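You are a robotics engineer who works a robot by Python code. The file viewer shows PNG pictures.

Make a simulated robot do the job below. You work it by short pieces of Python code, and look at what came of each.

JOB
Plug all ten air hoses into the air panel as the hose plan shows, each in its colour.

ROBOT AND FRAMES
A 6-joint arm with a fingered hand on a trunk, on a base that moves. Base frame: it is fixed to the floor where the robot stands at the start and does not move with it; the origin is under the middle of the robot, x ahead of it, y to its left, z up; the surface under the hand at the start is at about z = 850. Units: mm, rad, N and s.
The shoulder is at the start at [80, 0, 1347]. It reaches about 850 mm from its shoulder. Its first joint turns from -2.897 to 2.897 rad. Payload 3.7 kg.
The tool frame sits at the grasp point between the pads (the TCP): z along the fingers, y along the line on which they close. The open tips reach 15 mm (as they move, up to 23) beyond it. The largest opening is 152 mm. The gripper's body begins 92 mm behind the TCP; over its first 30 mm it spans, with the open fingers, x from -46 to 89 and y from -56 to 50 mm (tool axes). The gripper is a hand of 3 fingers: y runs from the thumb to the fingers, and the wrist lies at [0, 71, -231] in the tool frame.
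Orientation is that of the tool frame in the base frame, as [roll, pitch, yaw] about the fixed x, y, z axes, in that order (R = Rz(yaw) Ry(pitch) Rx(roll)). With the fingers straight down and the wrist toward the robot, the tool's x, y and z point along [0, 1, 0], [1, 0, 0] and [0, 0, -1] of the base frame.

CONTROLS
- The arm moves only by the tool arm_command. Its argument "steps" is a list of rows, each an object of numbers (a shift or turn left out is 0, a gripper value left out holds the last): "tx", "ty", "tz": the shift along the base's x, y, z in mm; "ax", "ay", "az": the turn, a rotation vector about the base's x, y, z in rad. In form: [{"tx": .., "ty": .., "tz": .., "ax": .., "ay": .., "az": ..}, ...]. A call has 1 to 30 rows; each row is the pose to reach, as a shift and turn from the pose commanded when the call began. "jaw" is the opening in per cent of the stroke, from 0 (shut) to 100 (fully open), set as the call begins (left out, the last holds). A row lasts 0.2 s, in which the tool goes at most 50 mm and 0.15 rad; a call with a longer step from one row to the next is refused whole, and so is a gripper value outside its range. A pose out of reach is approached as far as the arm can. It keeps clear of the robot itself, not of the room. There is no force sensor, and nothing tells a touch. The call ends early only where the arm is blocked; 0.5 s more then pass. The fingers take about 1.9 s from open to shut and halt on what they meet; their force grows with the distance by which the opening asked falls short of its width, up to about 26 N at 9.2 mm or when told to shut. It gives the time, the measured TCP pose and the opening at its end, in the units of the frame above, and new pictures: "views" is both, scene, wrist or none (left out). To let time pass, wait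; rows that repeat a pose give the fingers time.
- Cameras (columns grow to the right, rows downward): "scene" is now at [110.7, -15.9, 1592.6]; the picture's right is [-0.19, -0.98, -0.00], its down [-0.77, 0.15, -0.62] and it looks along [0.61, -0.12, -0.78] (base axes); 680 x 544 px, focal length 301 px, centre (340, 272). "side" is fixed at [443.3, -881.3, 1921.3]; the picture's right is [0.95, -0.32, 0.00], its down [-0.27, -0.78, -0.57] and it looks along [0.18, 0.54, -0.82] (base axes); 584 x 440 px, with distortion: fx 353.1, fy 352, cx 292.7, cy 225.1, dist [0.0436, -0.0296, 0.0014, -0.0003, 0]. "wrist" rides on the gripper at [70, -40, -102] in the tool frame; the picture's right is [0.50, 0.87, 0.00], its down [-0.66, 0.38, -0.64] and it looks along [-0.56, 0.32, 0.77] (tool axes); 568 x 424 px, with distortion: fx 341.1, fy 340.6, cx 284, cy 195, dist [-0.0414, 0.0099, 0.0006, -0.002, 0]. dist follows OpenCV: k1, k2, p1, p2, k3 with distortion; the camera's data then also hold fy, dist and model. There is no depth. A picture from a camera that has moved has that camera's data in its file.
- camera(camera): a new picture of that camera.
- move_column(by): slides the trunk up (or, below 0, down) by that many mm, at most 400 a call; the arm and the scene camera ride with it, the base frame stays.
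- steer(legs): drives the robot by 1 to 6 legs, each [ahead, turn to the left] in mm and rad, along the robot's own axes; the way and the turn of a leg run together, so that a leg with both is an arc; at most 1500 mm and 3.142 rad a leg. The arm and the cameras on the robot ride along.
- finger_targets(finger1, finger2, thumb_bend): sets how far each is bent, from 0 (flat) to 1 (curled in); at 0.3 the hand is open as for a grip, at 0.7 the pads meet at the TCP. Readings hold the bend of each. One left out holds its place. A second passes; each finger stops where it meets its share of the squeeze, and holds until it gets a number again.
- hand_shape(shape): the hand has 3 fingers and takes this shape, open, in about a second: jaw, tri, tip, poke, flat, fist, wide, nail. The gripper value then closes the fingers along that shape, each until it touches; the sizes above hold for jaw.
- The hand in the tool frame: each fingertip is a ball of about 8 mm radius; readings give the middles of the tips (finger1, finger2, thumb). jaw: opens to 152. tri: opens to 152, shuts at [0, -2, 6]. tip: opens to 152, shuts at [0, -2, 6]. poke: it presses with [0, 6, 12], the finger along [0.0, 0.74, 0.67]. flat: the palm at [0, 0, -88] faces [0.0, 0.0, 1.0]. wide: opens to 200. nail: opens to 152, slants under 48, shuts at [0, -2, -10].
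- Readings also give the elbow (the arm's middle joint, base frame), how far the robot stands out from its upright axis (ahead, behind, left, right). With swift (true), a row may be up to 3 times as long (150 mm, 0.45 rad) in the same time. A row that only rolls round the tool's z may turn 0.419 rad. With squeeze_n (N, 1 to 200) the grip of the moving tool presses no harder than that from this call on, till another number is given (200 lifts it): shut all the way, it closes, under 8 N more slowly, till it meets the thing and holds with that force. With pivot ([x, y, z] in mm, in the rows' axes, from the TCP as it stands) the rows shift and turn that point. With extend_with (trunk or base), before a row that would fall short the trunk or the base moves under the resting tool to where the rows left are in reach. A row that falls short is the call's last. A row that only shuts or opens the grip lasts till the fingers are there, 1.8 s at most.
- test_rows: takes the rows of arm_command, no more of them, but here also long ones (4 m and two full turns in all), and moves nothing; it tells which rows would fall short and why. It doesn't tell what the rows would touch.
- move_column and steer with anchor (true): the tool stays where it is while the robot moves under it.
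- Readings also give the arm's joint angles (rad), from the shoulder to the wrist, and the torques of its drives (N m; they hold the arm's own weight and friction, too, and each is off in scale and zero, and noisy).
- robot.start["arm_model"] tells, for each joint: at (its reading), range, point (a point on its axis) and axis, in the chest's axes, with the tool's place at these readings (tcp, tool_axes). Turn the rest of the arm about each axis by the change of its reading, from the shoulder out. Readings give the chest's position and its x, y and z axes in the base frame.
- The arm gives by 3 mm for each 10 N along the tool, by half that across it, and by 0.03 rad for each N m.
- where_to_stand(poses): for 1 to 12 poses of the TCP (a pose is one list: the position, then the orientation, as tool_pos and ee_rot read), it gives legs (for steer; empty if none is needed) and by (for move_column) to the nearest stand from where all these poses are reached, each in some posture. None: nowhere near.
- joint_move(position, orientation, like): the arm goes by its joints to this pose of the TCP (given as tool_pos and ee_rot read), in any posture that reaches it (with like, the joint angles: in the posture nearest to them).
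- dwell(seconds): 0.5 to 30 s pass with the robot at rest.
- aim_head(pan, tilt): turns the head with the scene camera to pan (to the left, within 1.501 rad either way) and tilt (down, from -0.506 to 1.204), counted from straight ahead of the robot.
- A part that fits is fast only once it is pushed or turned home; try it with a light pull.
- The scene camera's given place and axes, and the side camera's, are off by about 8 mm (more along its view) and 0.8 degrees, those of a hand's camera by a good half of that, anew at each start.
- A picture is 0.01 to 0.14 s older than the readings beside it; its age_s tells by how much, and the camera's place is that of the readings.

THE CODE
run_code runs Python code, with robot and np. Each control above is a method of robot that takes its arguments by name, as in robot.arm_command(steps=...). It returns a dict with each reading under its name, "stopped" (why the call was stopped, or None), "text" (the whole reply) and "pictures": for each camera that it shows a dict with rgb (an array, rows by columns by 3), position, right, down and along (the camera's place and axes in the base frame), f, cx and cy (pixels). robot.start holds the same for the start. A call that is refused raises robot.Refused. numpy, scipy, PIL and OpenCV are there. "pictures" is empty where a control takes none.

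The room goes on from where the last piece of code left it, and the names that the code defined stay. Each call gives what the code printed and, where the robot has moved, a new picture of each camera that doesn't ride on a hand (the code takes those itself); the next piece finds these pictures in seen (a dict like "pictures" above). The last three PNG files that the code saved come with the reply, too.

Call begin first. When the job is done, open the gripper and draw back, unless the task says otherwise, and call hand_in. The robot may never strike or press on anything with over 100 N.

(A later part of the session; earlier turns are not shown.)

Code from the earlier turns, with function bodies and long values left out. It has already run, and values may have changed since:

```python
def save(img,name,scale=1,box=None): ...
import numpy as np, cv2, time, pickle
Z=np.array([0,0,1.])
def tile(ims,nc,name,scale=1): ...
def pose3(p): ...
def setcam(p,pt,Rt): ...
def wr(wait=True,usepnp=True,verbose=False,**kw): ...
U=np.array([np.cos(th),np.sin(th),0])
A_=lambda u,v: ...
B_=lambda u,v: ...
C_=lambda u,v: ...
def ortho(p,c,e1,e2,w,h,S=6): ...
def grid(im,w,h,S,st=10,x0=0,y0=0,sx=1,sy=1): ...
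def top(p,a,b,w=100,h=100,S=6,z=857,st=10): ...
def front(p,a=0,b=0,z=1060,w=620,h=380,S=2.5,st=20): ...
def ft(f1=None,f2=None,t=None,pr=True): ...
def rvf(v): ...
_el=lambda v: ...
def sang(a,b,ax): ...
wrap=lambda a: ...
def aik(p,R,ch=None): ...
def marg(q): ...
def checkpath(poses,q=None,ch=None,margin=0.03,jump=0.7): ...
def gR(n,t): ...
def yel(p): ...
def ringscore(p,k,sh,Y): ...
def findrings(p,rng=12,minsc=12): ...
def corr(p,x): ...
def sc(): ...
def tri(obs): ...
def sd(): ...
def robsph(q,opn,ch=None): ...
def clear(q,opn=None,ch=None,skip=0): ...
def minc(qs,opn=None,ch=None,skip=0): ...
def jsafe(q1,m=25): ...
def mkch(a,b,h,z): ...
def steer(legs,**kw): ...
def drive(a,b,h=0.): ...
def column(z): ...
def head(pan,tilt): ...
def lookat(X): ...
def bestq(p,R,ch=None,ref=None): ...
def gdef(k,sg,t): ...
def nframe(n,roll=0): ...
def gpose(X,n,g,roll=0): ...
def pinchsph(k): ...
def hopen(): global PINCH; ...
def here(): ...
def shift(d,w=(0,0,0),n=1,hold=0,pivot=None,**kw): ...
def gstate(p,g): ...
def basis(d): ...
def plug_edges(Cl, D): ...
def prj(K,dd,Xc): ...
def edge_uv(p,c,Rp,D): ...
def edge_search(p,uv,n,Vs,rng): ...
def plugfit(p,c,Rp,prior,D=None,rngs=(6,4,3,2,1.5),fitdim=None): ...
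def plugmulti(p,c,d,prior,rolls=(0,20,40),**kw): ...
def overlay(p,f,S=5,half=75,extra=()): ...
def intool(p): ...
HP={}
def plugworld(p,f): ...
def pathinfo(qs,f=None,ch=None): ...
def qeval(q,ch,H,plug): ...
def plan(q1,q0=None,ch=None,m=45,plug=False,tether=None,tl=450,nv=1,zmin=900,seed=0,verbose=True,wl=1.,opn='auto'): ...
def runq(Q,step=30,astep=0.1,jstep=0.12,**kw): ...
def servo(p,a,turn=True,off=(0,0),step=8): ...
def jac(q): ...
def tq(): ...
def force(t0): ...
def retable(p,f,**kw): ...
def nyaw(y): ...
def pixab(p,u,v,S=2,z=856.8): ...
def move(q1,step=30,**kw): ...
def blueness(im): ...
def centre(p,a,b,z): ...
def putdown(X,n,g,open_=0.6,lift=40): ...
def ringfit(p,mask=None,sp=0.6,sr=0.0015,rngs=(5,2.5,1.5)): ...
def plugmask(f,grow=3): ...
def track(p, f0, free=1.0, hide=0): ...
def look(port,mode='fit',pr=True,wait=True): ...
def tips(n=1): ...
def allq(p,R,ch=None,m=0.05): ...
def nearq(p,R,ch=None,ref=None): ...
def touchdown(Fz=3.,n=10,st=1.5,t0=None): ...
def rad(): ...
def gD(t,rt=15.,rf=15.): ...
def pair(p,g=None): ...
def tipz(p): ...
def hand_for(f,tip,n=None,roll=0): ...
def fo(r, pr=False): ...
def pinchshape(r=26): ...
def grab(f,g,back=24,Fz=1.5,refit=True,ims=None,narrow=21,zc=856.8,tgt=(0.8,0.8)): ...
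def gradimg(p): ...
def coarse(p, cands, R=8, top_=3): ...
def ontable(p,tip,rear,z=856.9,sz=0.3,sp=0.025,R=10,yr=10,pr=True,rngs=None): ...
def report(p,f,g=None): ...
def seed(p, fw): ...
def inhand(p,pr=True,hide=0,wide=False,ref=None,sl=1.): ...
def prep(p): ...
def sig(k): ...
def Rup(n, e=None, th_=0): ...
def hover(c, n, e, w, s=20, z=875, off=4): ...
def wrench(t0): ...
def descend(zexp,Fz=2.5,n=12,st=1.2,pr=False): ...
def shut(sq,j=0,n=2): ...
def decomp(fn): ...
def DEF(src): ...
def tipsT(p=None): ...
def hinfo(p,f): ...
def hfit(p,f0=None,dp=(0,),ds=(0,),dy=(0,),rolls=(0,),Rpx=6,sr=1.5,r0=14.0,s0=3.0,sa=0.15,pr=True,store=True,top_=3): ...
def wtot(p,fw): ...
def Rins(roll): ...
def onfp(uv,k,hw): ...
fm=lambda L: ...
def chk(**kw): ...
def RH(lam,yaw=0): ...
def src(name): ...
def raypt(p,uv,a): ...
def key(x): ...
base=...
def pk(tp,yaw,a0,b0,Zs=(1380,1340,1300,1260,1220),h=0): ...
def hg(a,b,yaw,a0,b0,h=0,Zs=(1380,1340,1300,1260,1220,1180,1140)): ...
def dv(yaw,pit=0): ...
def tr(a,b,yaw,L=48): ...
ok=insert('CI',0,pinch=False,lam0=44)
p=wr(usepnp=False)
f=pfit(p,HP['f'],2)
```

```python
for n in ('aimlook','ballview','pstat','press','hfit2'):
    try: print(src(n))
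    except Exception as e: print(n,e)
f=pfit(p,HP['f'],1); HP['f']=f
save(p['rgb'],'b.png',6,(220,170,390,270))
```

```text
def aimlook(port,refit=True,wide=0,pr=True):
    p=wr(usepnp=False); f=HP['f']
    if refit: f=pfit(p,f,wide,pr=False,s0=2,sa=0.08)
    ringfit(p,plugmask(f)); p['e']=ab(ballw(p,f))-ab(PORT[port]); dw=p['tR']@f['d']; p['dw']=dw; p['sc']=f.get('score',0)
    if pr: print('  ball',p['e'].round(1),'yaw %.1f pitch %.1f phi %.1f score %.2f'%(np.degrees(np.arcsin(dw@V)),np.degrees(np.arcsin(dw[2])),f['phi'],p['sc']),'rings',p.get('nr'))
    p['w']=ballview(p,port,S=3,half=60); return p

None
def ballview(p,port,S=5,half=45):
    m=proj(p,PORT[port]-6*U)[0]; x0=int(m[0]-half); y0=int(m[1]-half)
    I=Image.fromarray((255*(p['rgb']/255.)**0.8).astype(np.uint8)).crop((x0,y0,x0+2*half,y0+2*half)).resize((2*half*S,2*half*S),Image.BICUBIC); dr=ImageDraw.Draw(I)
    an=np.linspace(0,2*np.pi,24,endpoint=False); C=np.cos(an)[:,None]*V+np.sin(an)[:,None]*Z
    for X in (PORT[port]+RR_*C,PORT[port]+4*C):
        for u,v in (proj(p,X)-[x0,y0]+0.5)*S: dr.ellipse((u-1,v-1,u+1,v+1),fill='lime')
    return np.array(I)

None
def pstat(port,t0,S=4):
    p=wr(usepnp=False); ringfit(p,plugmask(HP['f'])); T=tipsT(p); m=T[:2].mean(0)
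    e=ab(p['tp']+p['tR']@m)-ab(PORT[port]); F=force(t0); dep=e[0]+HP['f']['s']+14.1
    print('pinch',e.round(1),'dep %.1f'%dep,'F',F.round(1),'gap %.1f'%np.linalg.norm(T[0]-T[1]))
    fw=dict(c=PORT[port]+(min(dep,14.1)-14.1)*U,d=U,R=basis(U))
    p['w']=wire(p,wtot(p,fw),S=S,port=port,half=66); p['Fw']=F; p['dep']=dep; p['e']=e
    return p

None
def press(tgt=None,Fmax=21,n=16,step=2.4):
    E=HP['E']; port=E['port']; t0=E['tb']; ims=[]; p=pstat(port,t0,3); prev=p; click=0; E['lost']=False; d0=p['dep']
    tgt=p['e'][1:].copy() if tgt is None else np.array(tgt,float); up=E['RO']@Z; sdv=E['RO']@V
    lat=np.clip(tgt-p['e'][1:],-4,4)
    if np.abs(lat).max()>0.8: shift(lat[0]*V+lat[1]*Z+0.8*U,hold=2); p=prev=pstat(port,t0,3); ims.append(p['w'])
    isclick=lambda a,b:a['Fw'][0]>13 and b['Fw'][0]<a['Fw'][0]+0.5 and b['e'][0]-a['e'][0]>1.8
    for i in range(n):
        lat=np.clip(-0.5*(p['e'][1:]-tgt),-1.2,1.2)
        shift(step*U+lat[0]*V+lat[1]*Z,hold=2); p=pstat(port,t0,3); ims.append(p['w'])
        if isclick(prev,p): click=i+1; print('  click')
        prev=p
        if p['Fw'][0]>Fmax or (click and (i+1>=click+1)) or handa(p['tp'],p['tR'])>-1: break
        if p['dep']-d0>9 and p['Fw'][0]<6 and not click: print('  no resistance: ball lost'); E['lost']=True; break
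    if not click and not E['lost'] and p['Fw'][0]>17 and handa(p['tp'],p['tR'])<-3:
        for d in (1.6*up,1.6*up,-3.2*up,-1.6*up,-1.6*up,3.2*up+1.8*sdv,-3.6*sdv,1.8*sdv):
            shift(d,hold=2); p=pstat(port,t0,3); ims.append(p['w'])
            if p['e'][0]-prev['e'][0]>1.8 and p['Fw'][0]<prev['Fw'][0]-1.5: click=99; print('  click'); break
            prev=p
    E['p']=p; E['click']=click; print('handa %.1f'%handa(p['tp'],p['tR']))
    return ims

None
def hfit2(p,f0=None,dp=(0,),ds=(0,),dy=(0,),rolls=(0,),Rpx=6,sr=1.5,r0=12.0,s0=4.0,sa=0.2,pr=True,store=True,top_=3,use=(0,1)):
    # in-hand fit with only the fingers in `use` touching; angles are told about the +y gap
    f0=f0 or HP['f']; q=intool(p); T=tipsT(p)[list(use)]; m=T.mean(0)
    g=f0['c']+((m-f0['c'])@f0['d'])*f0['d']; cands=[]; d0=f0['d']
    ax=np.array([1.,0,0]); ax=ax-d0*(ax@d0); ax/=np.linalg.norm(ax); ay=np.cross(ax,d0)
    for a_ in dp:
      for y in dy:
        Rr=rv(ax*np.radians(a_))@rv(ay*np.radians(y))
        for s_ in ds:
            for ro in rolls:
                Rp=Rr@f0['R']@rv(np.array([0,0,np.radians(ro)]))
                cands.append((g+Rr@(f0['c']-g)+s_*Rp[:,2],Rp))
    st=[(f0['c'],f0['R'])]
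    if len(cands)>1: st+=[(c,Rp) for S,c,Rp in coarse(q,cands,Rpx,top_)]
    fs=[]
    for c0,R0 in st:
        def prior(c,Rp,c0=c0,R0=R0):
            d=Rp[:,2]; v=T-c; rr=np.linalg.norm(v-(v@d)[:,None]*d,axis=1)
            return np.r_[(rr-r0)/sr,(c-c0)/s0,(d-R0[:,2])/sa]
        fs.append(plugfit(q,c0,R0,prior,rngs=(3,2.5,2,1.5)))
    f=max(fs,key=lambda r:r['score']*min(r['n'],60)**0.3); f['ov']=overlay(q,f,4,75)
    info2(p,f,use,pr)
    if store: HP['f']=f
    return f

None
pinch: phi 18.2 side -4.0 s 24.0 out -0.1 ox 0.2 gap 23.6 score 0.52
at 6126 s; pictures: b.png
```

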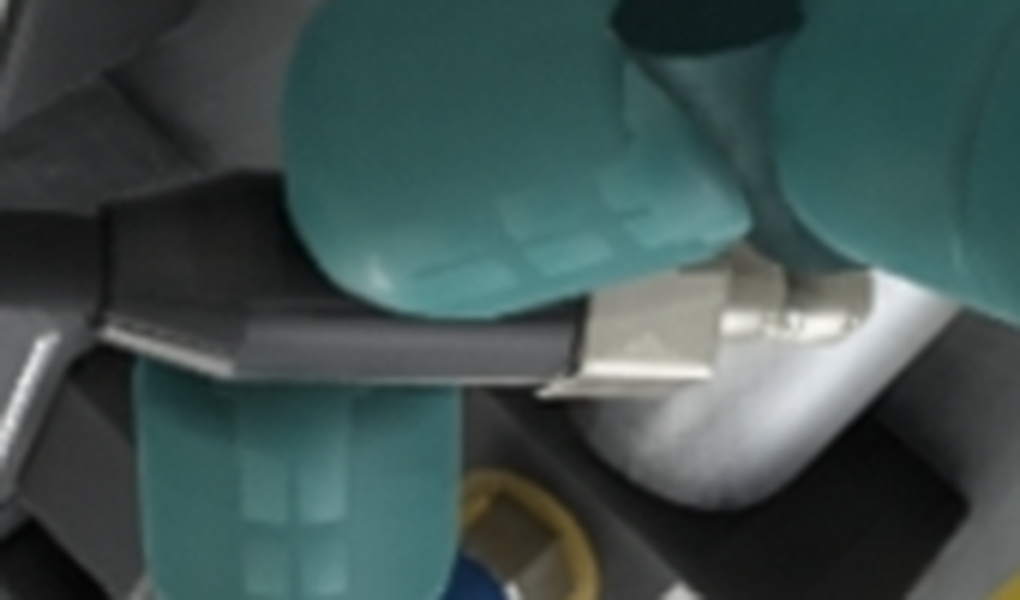

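```python
save(f['ov'],'b.png',1.6); E=plan_entry('CI',roll=0,lam0=44,lam1=60); print(src('wire'))
```

```text
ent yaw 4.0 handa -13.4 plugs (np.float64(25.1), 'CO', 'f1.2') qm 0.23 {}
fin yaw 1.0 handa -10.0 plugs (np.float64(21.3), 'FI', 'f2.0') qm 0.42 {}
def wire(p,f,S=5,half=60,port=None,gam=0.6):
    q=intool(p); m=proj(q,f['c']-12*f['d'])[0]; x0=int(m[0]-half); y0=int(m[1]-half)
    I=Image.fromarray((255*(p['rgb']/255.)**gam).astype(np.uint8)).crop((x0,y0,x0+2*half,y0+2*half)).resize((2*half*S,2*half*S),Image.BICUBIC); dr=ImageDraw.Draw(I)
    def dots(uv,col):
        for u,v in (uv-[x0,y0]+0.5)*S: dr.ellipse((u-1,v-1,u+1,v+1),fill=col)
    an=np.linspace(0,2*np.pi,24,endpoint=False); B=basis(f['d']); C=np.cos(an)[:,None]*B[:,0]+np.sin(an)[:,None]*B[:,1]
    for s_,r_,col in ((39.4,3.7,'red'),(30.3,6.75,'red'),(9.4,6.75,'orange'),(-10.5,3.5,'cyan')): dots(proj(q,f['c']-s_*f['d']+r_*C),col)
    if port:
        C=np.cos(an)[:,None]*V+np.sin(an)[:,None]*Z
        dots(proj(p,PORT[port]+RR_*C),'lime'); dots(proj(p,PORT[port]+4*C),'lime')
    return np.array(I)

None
at 6126 s; pictures: b.png
```

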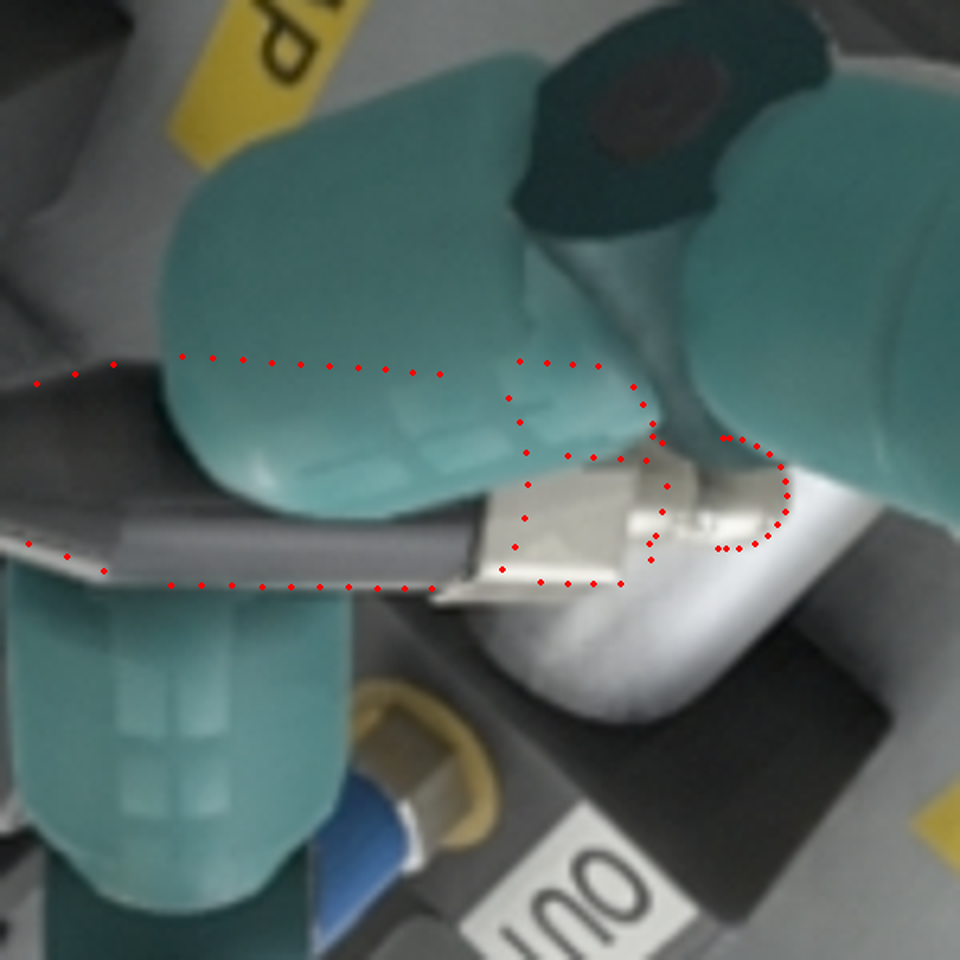

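```python
p=aim(); pinfo(HP['f']); tile([ballview(p,'CI',S=5,half=60),cv2.resize(HP['f']['ov'],(600,600))],2,'a.png',1.2)
```

```text
ball [-11.4   3.5   1.9] yaw 5.6 pitch 29.7 phi 14.3 score 0.53 rings 132
  ball [-5.8  1.  -0.1] yaw 6.5 pitch 29.5 phi 14.5 score 0.48 rings 124
  ball [-5.7 -0.2 -0.3] yaw 6.2 pitch 29.4 phi 14.5 score 0.50 rings 139
pinch: phi 14.5 side 2.7 s 21.6 out -0.2 ox -0.4 gap 23.6 score 0.50
at 6134 s; pictures: scene, side, a.png
```

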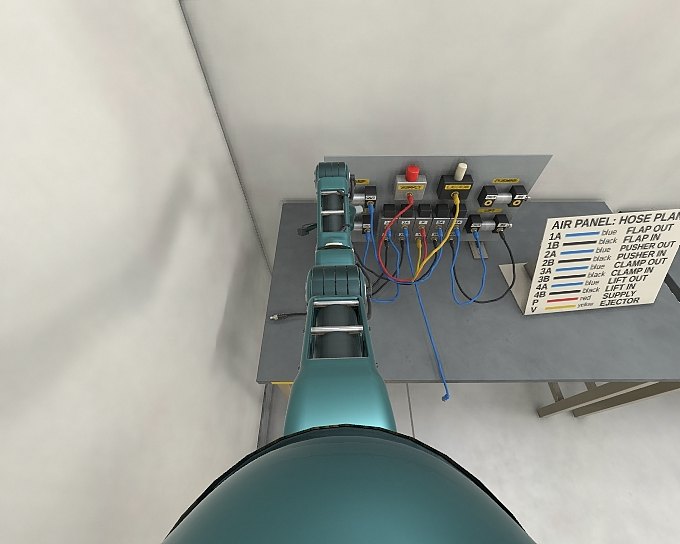

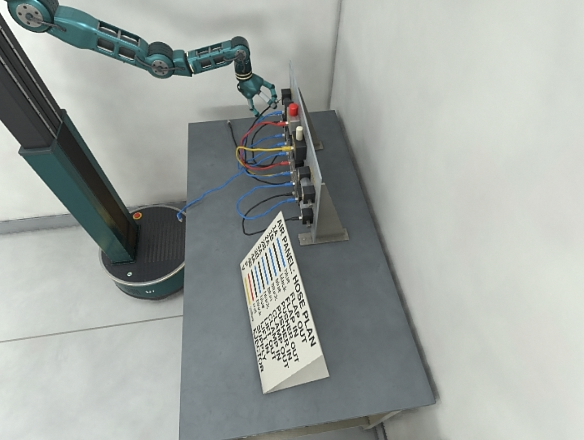

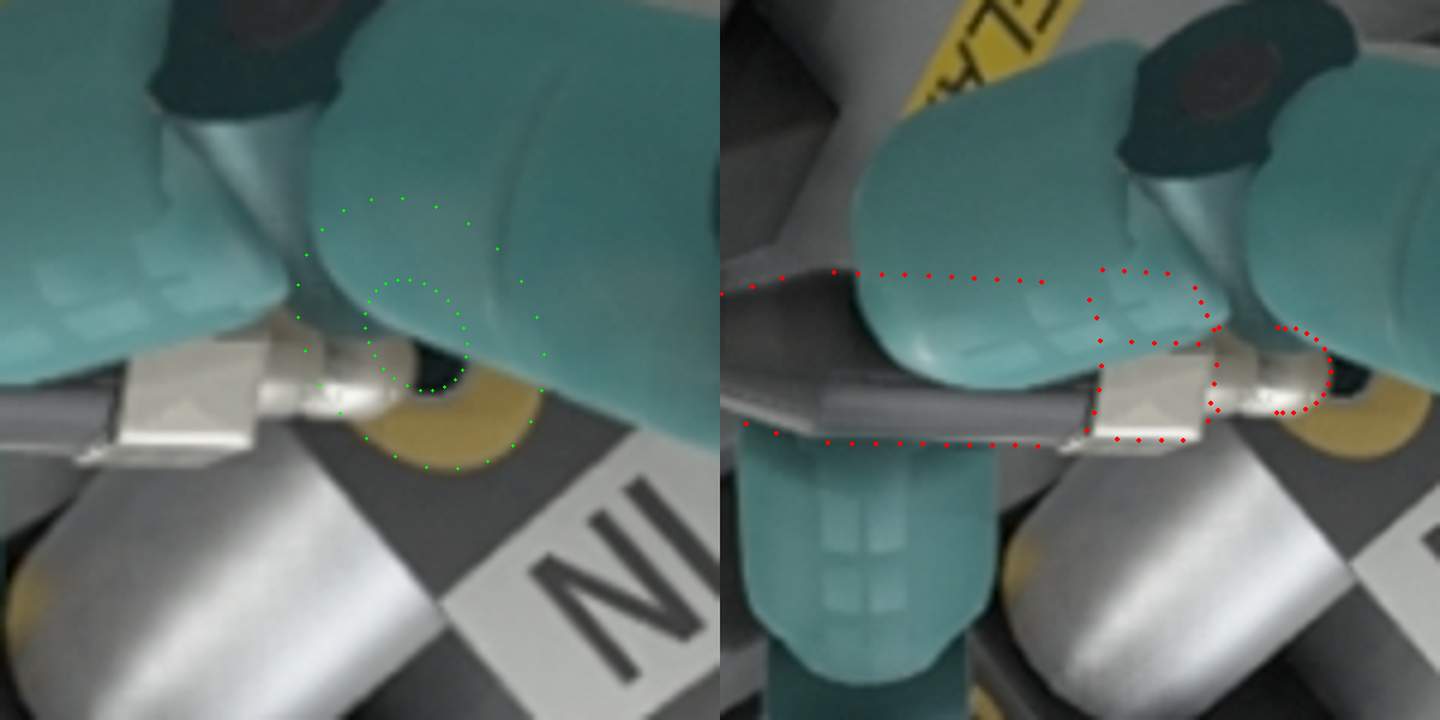

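```python
ims=feed(); print('in',HP['E']['in']); tile(ims[-8:],4,'a.png',0.9)
if HP['E']['in']:
    ims=arc(over=1.0,n=9)
    p=pstat('CI',HP['E']['tb'],3); tile(ims[-7:]+[p['w']],4,'c.png',0.8); save(p['w'],'d.png',1.7)
```

```text
feed [-2.1 -0.3  0.5] F [-0.  -0.1  0.1] phi 14.6 sd 2.6
  feed [-0.5 -0.9 -0.2] F [-0.3 -0.1  0.5] phi 15.1 sd 1.5
  feed [ 0.2 -0.2 -1. ] F [ 2.2 -0.1  1.7] phi 16.8 sd -0.3
  feed [ 0.3 -0.1 -1. ] F [2.8 0.  2.3] phi 16.1 sd 0.2
in True
  arc [-28.4  -3.4 -15.3] |32.5| th 33 F [3.3 0.3 4. ] Fa 5.0 Fp 1.6 gap 21.4
  arc [-29.4  -2.8 -13.9] |32.6| th 30 F [3.  0.5 2.9] Fa 4.0 Fp 1.1 gap 21.4
  arc [-30.2  -2.6 -12.1] |32.6| th 27 F [3.5 0.8 4.4] Fa 5.1 Fp 2.4 gap 21.4
  arc [-30.8  -2.3 -10.3] |32.6| th 24 F [2.9 0.2 3.7] Fa 4.1 Fp 2.3 gap 21.4
  arc [-30.3  -2.3  -7.6] |31.3| th 20 F [-0.4  0.1  1. ] Fa -0.1 Fp 1.0 gap 23.1
  ball lost?
pinch [-30.4  -2.3  -7.6] dep 5.9 F [-2.7  0.1  3.4] gap 23.1
at 6145 s; pictures: scene, side, a.png, c.png, d.png
```

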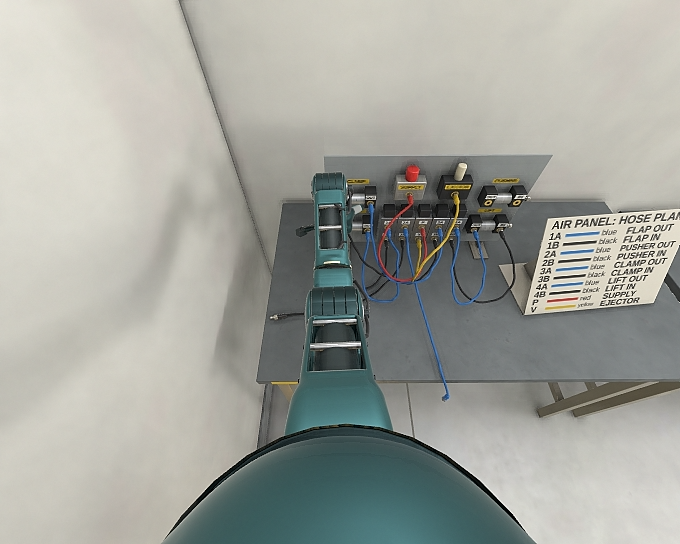

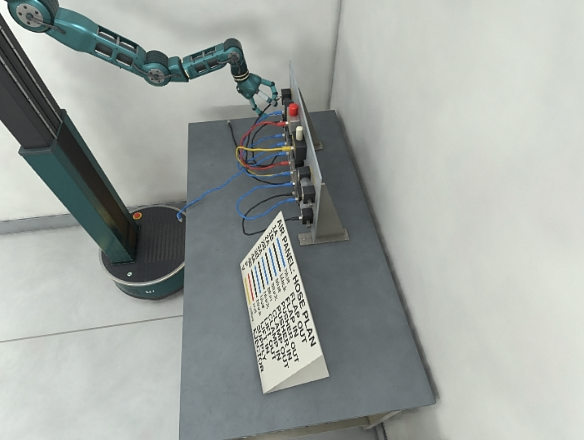

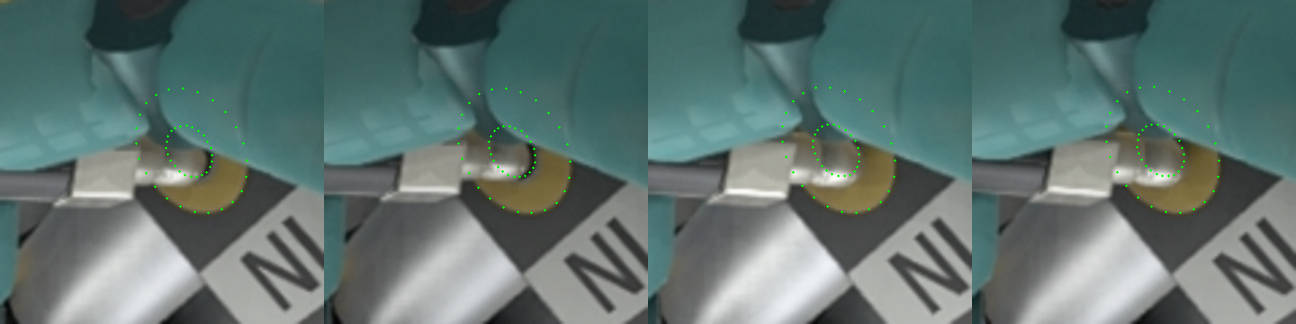

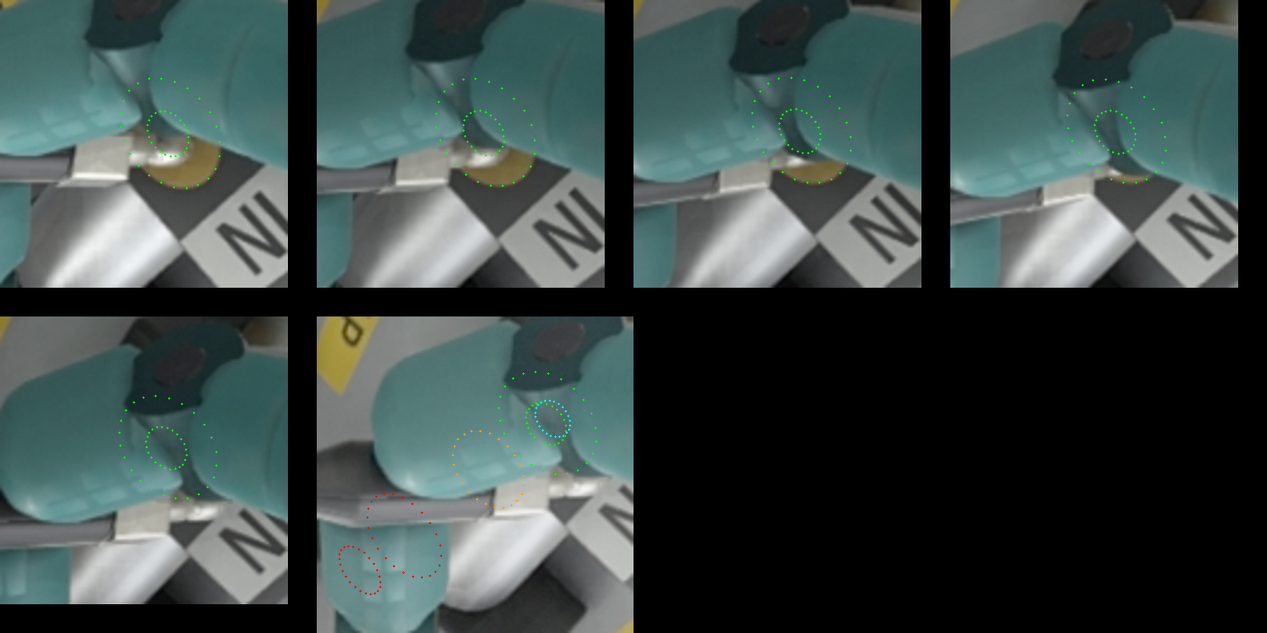

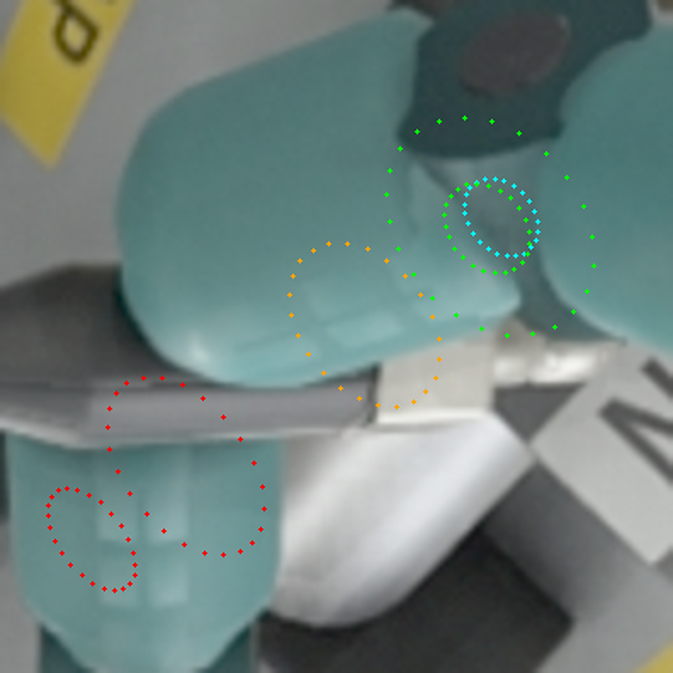

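```python
shift(-14*U-5*Z,n=3,hold=1)
p=wr(usepnp=False); f=pfit(p,repiv(HP['f'],22),1); HP['f']=f; save(f['ov'],'b.png',1.4)
for l0 in (34,37,40,43): E=plan_entry('CI',roll=0,lam0=l0,lam1=60)
```

```text
pinch: phi 18.6 side 4.1 s 23.2 out 0.0 ox -0.5 gap 23.1 score 0.46
ent yaw 0.0 handa -4.2 plugs (np.float64(29.0), 'CO', 'f1.1') qm None None
fin yaw 4.0 handa -9.6 plugs (np.float64(21.0), 'FI', 'f2.0') qm 0.42 {}
ent yaw -2.0 handa -3.8 plugs (np.float64(29.3), 'CO', 'f1.1') qm None None
fin yaw 4.0 handa -9.6 plugs (np.float64(21.0), 'FI', 'f2.0') qm 0.42 {}
ent yaw -3.0 handa -4.4 plugs (np.float64(29.1), 'CO', 'f1.1') qm 0.09 {}
fin yaw 4.0 handa -9.6 plugs (np.float64(21.0), 'FI', 'f2.0') qm 0.42 {}
ent yaw -4.0 handa -4.8 plugs (np.float64(29.1), 'CO', 'f1.1') qm 0.16 {}
fin yaw 4.0 handa -9.6 plugs (np.float64(21.0), 'FI', 'f2.0') qm 0.42 {}
at 6147 s; pictures: scene, side, b.png
```

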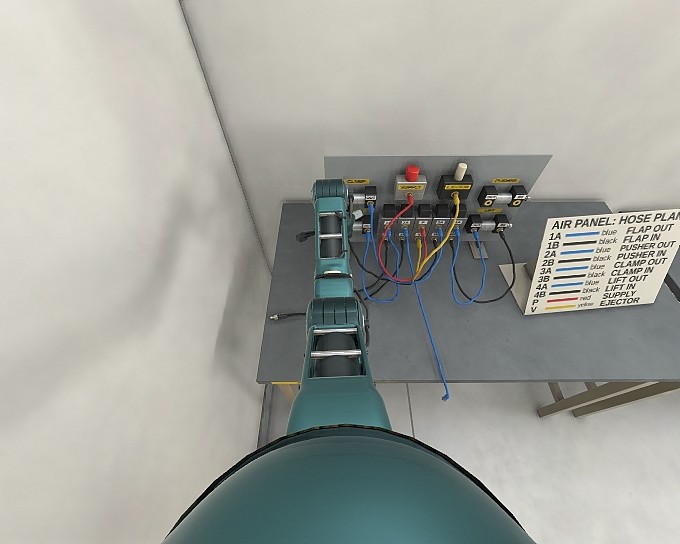

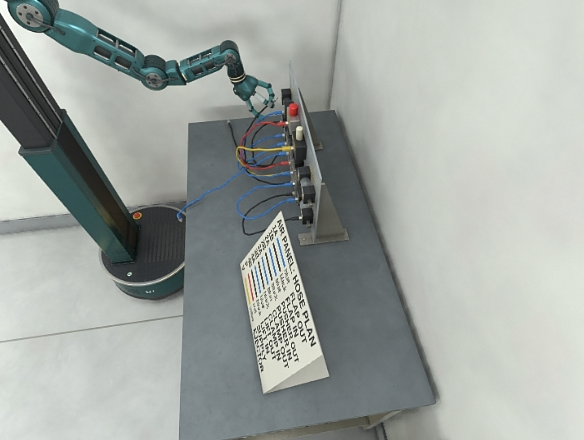

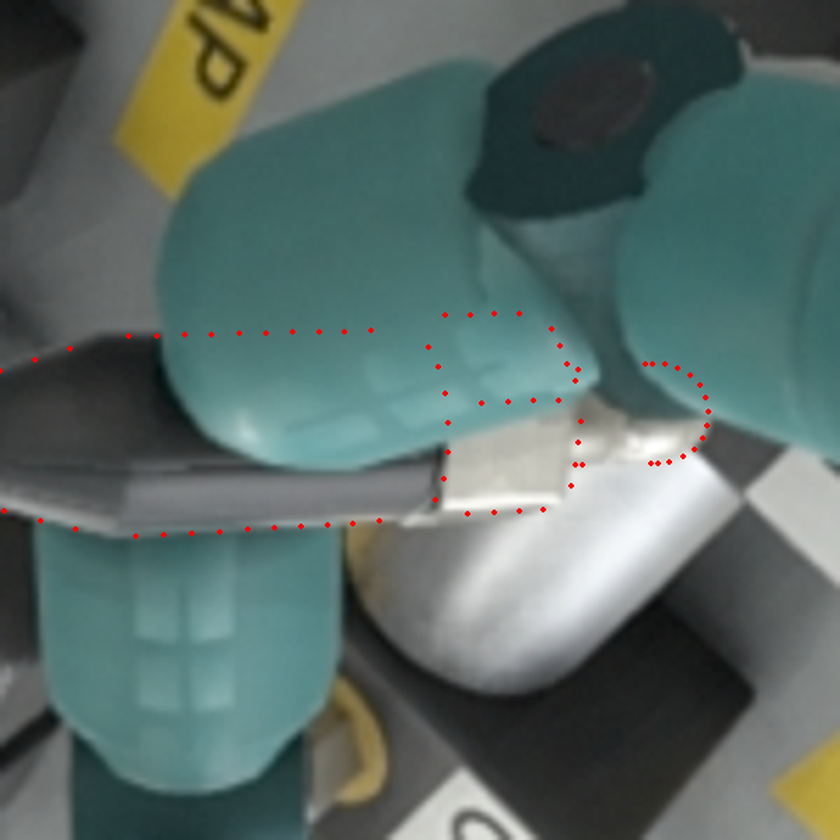

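```python
E=plan_entry('CI',roll=0,lam0=41,lam1=60)
p=aim(); ims=[p['w']]; pinfo(HP['f'])
if np.abs(p['e'][1:]).max()<1.2:
    shift(-0.6*Z,hold=1)
    ims+=feed(); print('in',HP['E']['in'])
tile(ims[-8:],4,'a.png',0.9); zoomside()
```

```text
ent yaw -4.0 handa -3.9 plugs (np.float64(29.6), 'CO', 'f1.1') qm 0.11 {}
fin yaw 4.0 handa -9.6 plugs (np.float64(21.0), 'FI', 'f2.0') qm 0.42 {}
  ball [-9.9  0.8  1.1] yaw -1.1 pitch 22.3 phi 18.6 score 0.55 rings 112
  ball [-5.1 -0.3 -0.3] yaw -1.3 pitch 22.0 phi 18.9 score 0.50 rings 106
pinch: phi 18.9 side 2.3 s 22.8 out -0.4 ox 0.1 gap 23.1 score 0.50
  feed [-2.1  0.7 -0. ] F [0.1 0.  0.1] phi 17.7 sd 4.6
  feed [-1.   0.4 -0.3] F [-0.4  0.2  0.9] phi 17.7 sd 3.9
  feed [-0.1 -0.3 -0.5] F [2.4 1.2 1. ] phi 17.2 sd 2.6
  feed [-0.3 -0.3 -0.6] F [4.4 0.9 2.2] phi 17.1 sd 2.7
in True
at 6159 s; pictures: scene, side, a.png, z.png
```

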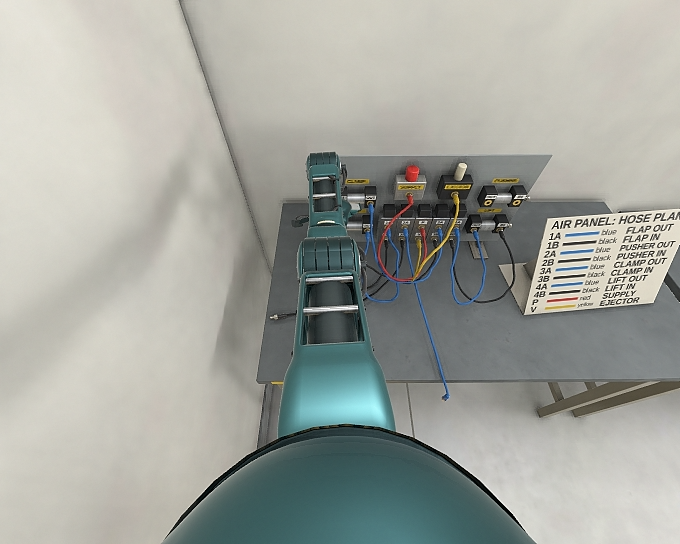

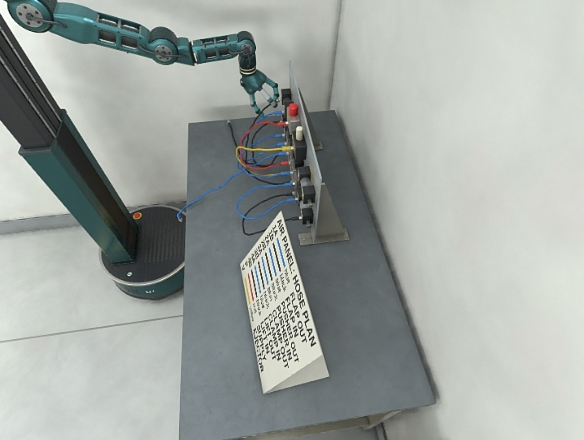

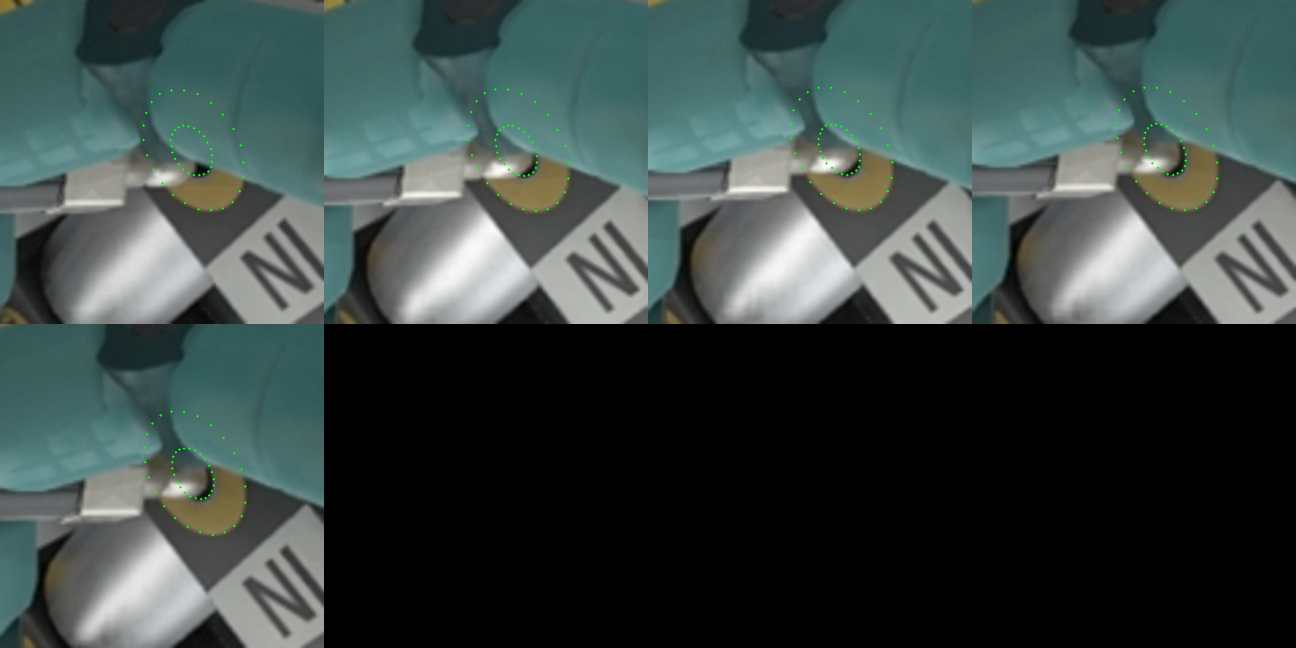

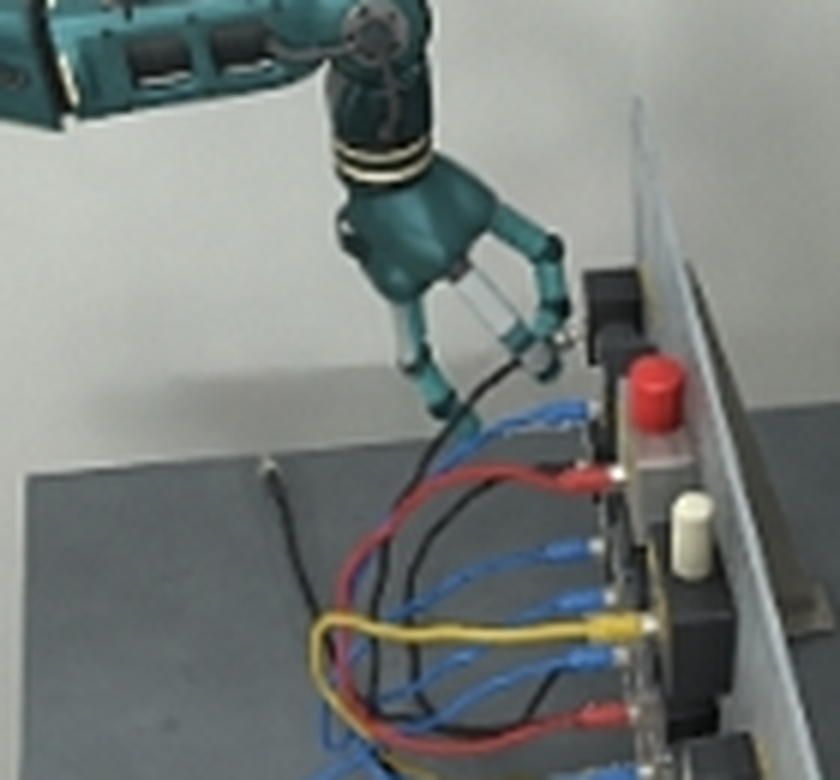

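```python
DEF('''
def nudge(ds,port=None):
    E=HP['E']; port=port or E['port']; ims=[]
    for d in ds:
        shift(d[0]*U+d[1]*V+d[2]*Z,hold=2); p=aimlook(port,pr=False); F=force(E['ta']); ims.append(ballview(p,port,S=6,half=30)); E['p']=p
        T=tipsT(p); e=ab(p['tp']+p['tR']@T[:2].mean(0))-ab(PORT[port])
        print('  nudge',d,p['e'].round(1),'F',F.round(1),'phi %.1f sd %.1f'%(HP['f']['phi'],HP['f']['sd']),'pinch',e.round(1),'%.1f'%np.linalg.norm(e))
    tile(ims,4,'a.png',1.0)
''')
nudge([(0,0,0),(-0.6,-0.8,0),(0,-0.8,0.3),(0.6,-0.5,0.3)])
```

```text
nudge (0, 0, 0) [-0.  -0.2 -0.5] F [4.2 0.7 2.3] phi 16.7 sd 3.3 pinch [-30.1   0.  -14.2] 33.3
  nudge (-0.6, -0.8, 0) [-0.1 -0.3 -0.5] F [2.8 0.6 1.9] phi 17.0 sd 3.5 pinch [-30.4  -0.1 -14.1] 33.5
  nudge (0, -0.8, 0.3) [ 0.  -1.2 -0.9] F [ 2.9 -0.2  1.7] phi 18.2 sd 2.8 pinch [-30.5  -0.7 -13.9] 33.6
  nudge (0.6, -0.5, 0.3) [-0.  -1.2 -0.8] F [ 4.3 -0.6  2. ] phi 17.7 sd 3.6 pinch [-30.1  -1.2 -14.1] 33.3
at 6164 s; pictures: scene, side, a.png
```

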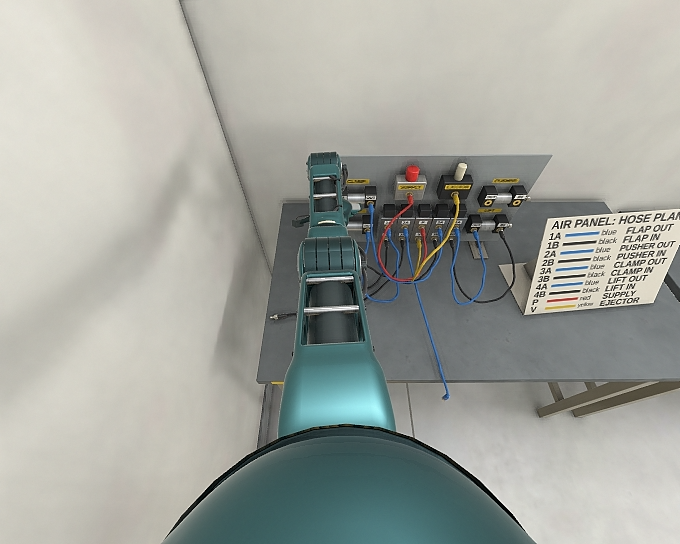

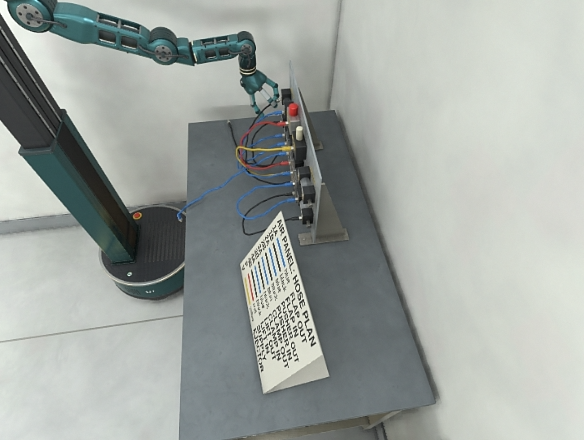

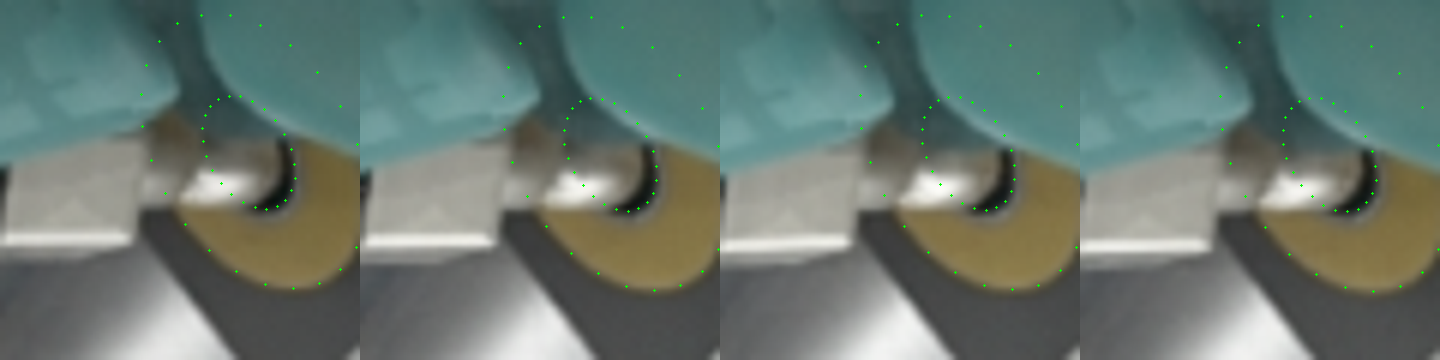

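```python
nudge([(-1.2,0.6,0.3),(0,0,0.8),(0.8,0,0.5),(1.0,0,0.3)])
```

```text
nudge (-1.2, 0.6, 0.3) [ 0.1 -1.2 -0.9] F [ 3.1 -0.1  1.7] phi 18.0 sd 3.4 pinch [-30.3  -0.9 -14. ] 33.4
  nudge (0, 0, 0.8) [-0.4 -0.8 -0.7] F [3.4 0.2 2.5] phi 19.5 sd 3.2 pinch [-30.7  -0.8 -13.3] 33.5
  nudge (0.8, 0, 0.5) [-0.1 -1.  -0.8] F [4.7 0.2 2.7] phi 19.8 sd 3.3 pinch [-30.6  -0.8 -13. ] 33.2
  nudge (1.0, 0, 0.3) [-0.1 -1.  -0.7] F [ 5.9 -0.2  3.3] phi 19.8 sd 4.4 pinch [-30.3  -1.4 -12.9] 32.9
at 6169 s; pictures: scene, side, a.png
```

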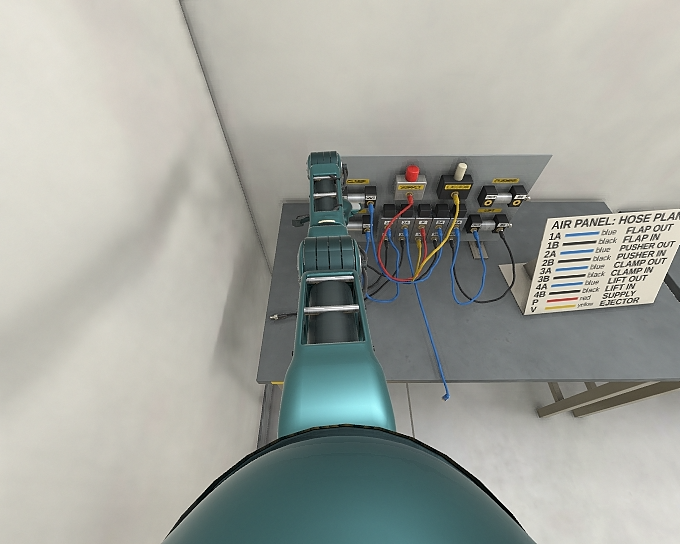

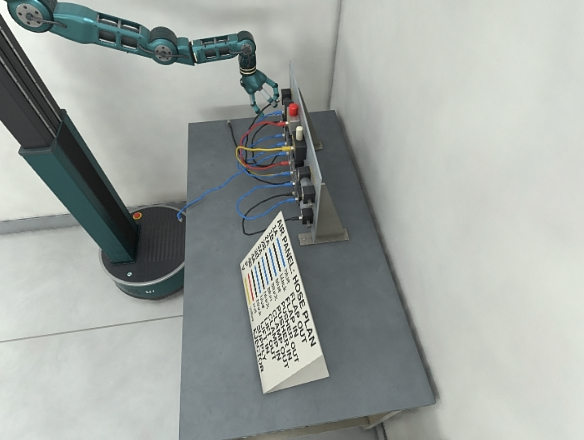

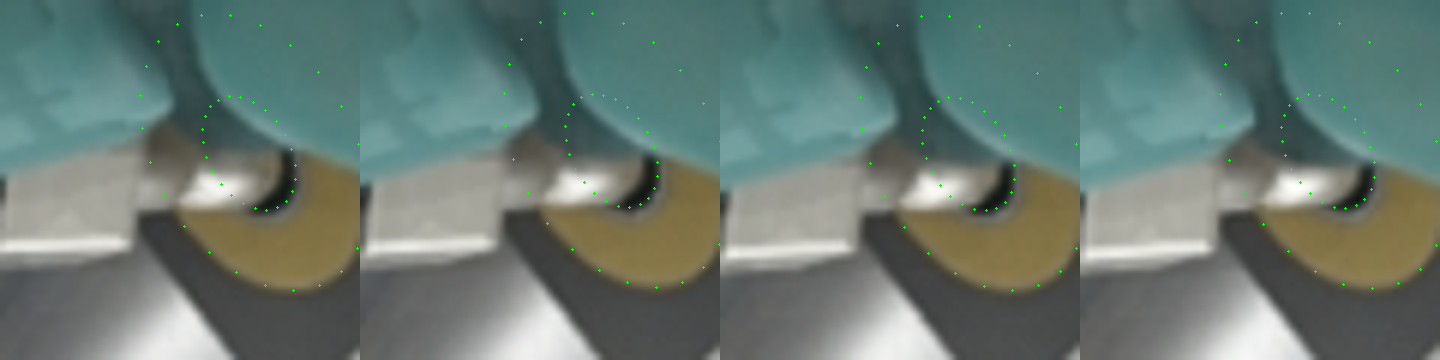

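```python
ims=arc(over=1.0,n=9,Ft=6.5)
p=pstat('CI',HP['E']['tb'],3); tile(ims[-7:]+[p['w']],4,'c.png',0.8); save(p['w'],'d.png',1.7)
```

```text
arc [-29.5  -0.6 -10.8] |31.4| th 25 F [6.7 0.5 4. ] Fa 7.8 Fp 0.9 gap 23.5
  arc [-30.   -0.8  -9.5] |31.5| th 23 F [4.3 0.7 3.9] Fa 5.5 Fp 2.0 gap 23.5
  arc [-29.5  -0.9  -8.8] |30.8| th 22 F [5.3 0.8 4. ] Fa 6.4 Fp 1.8 gap 23.5
  arc [-29.5  -1.2  -6.4] |30.2| th 18 F [4.  1.3 4. ] Fa 5.1 Fp 2.9 gap 22.3
  arc [-29.7  -1.2  -5.1] |30.1| th 15 F [4.2 1.5 4.1] Fa 5.2 Fp 3.1 gap 22.3
  arc [-28.8  -1.4  -4. ] |29.1| th 14 F [5.4 2.  4.1] Fa 6.3 Fp 3.2 gap 22.2
  arc [-27.6  -2.4  -2.9] |27.8| th 13 F [5.3 2.3 4.2] Fa 6.2 Fp 3.5 gap 23.3
  arc [-26.2  -2.2  -1.6] |26.4| th 11 F [4.6 2.  4.2] Fa 5.4 Fp 3.6 gap 22.5
  arc [-25.9  -2.3  -1.7] |26.0| th 11 F [5.4 2.6 6.2] Fa 6.6 Fp 5.5 gap 23.0
pinch [-25.7  -2.3  -2.5] dep 10.7 F [6.2 0.9 3. ] gap 22.6
at 6184 s; pictures: scene, side, c.png, d.png
```

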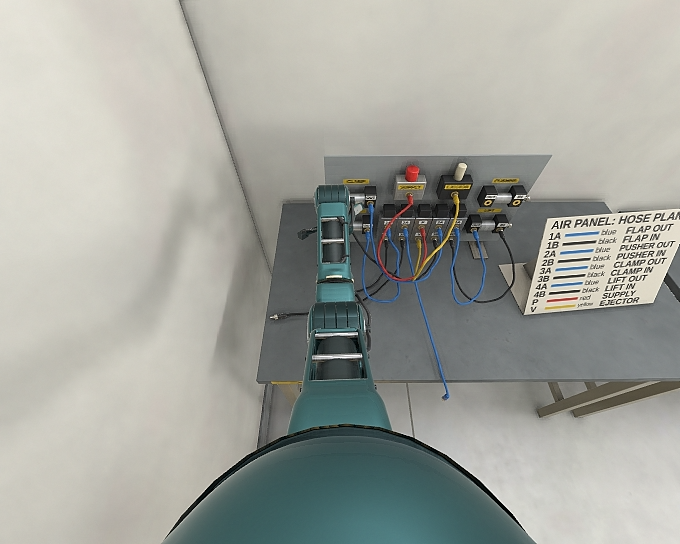

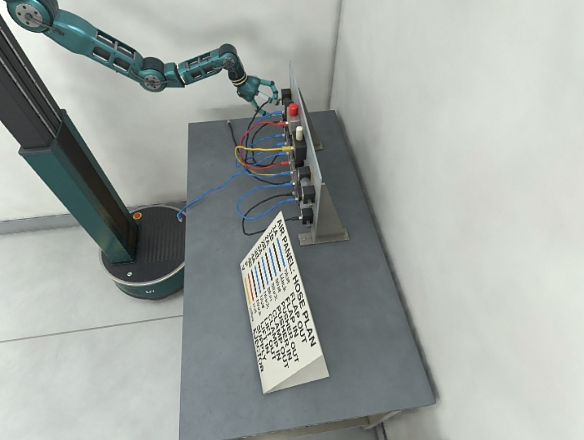

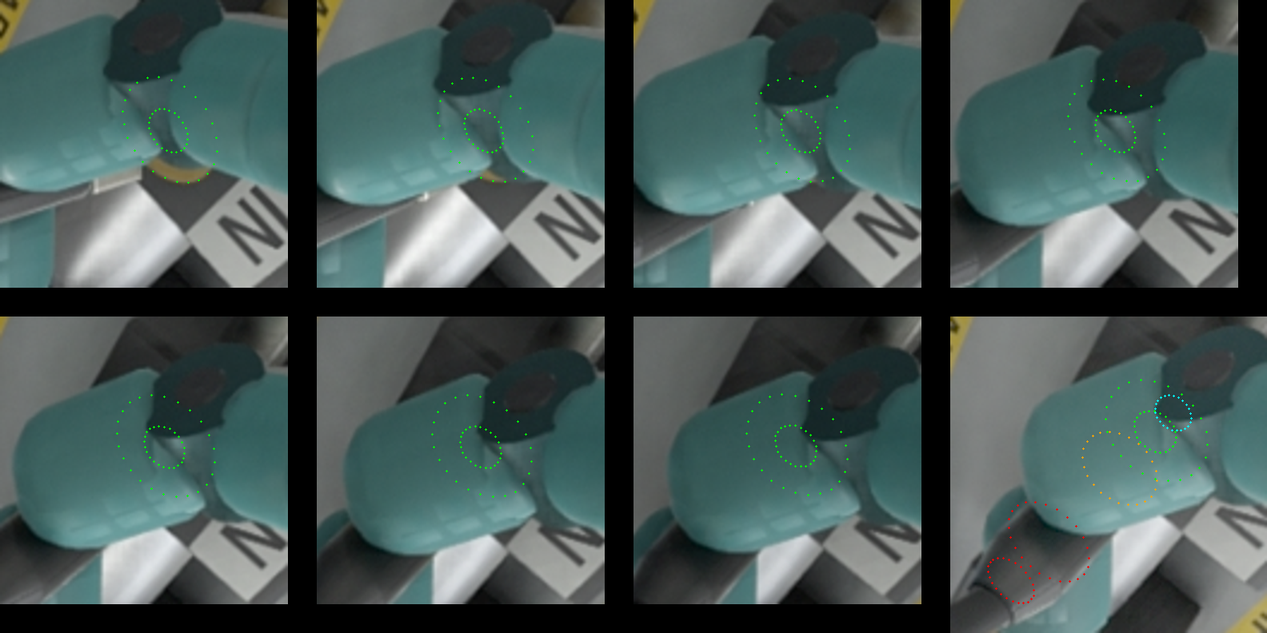

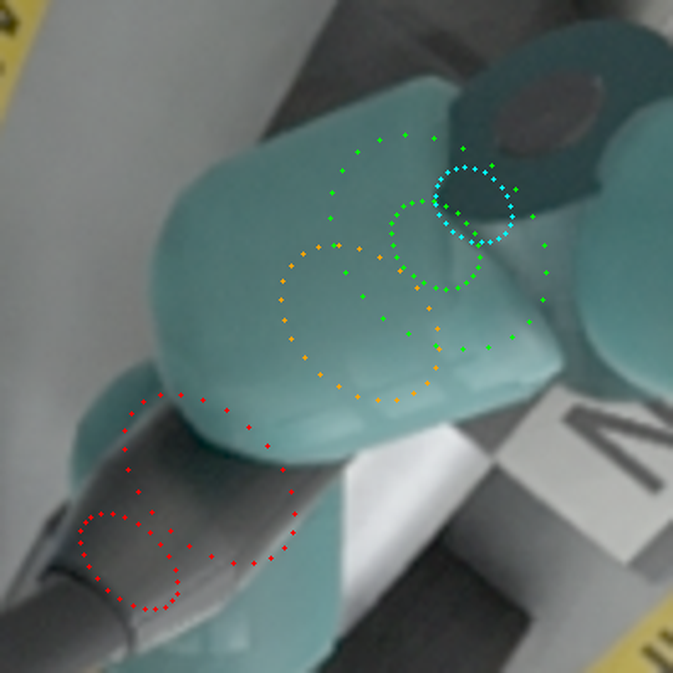

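```python
finish((-2.2,-2.2))
```

```text
pinch [-25.7  -2.3  -2.5] dep 10.7 F [6.8 0.8 2.6] gap 22.6
pinch [-24.2  -2.7  -1.9] dep 12.1 F [8.3 0.8 4.3] gap 21.5
pinch [-23.6  -2.6  -3. ] dep 12.8 F [9.9 0.7 3.5] gap 22.5
pinch [-21.9  -3.4  -3.1] dep 14.5 F [12.4  0.9  3.8] gap 22.6
pinch [-21.3  -2.9  -3.1] dep 15.1 F [15.  2.  5.] gap 23.8
pinch [-20.8  -2.8  -3. ] dep 15.5 F [16.9  2.3  6.7] gap 23.8
pinch [-16.8  -2.7  -3.3] dep 19.6 F [12.5 -0.1  6.8] gap 26.8
  click
pinch [-16.8  -2.3  -3.2] dep 19.6 F [15.7 -0.7  8.1] gap 26.3
handa -1.6
click 6
CI depth 9.4 yaw 10.4 pitch 3.7 score 0.55 n 70
at 6198 s; pictures: scene, side, b.png, a.png
```

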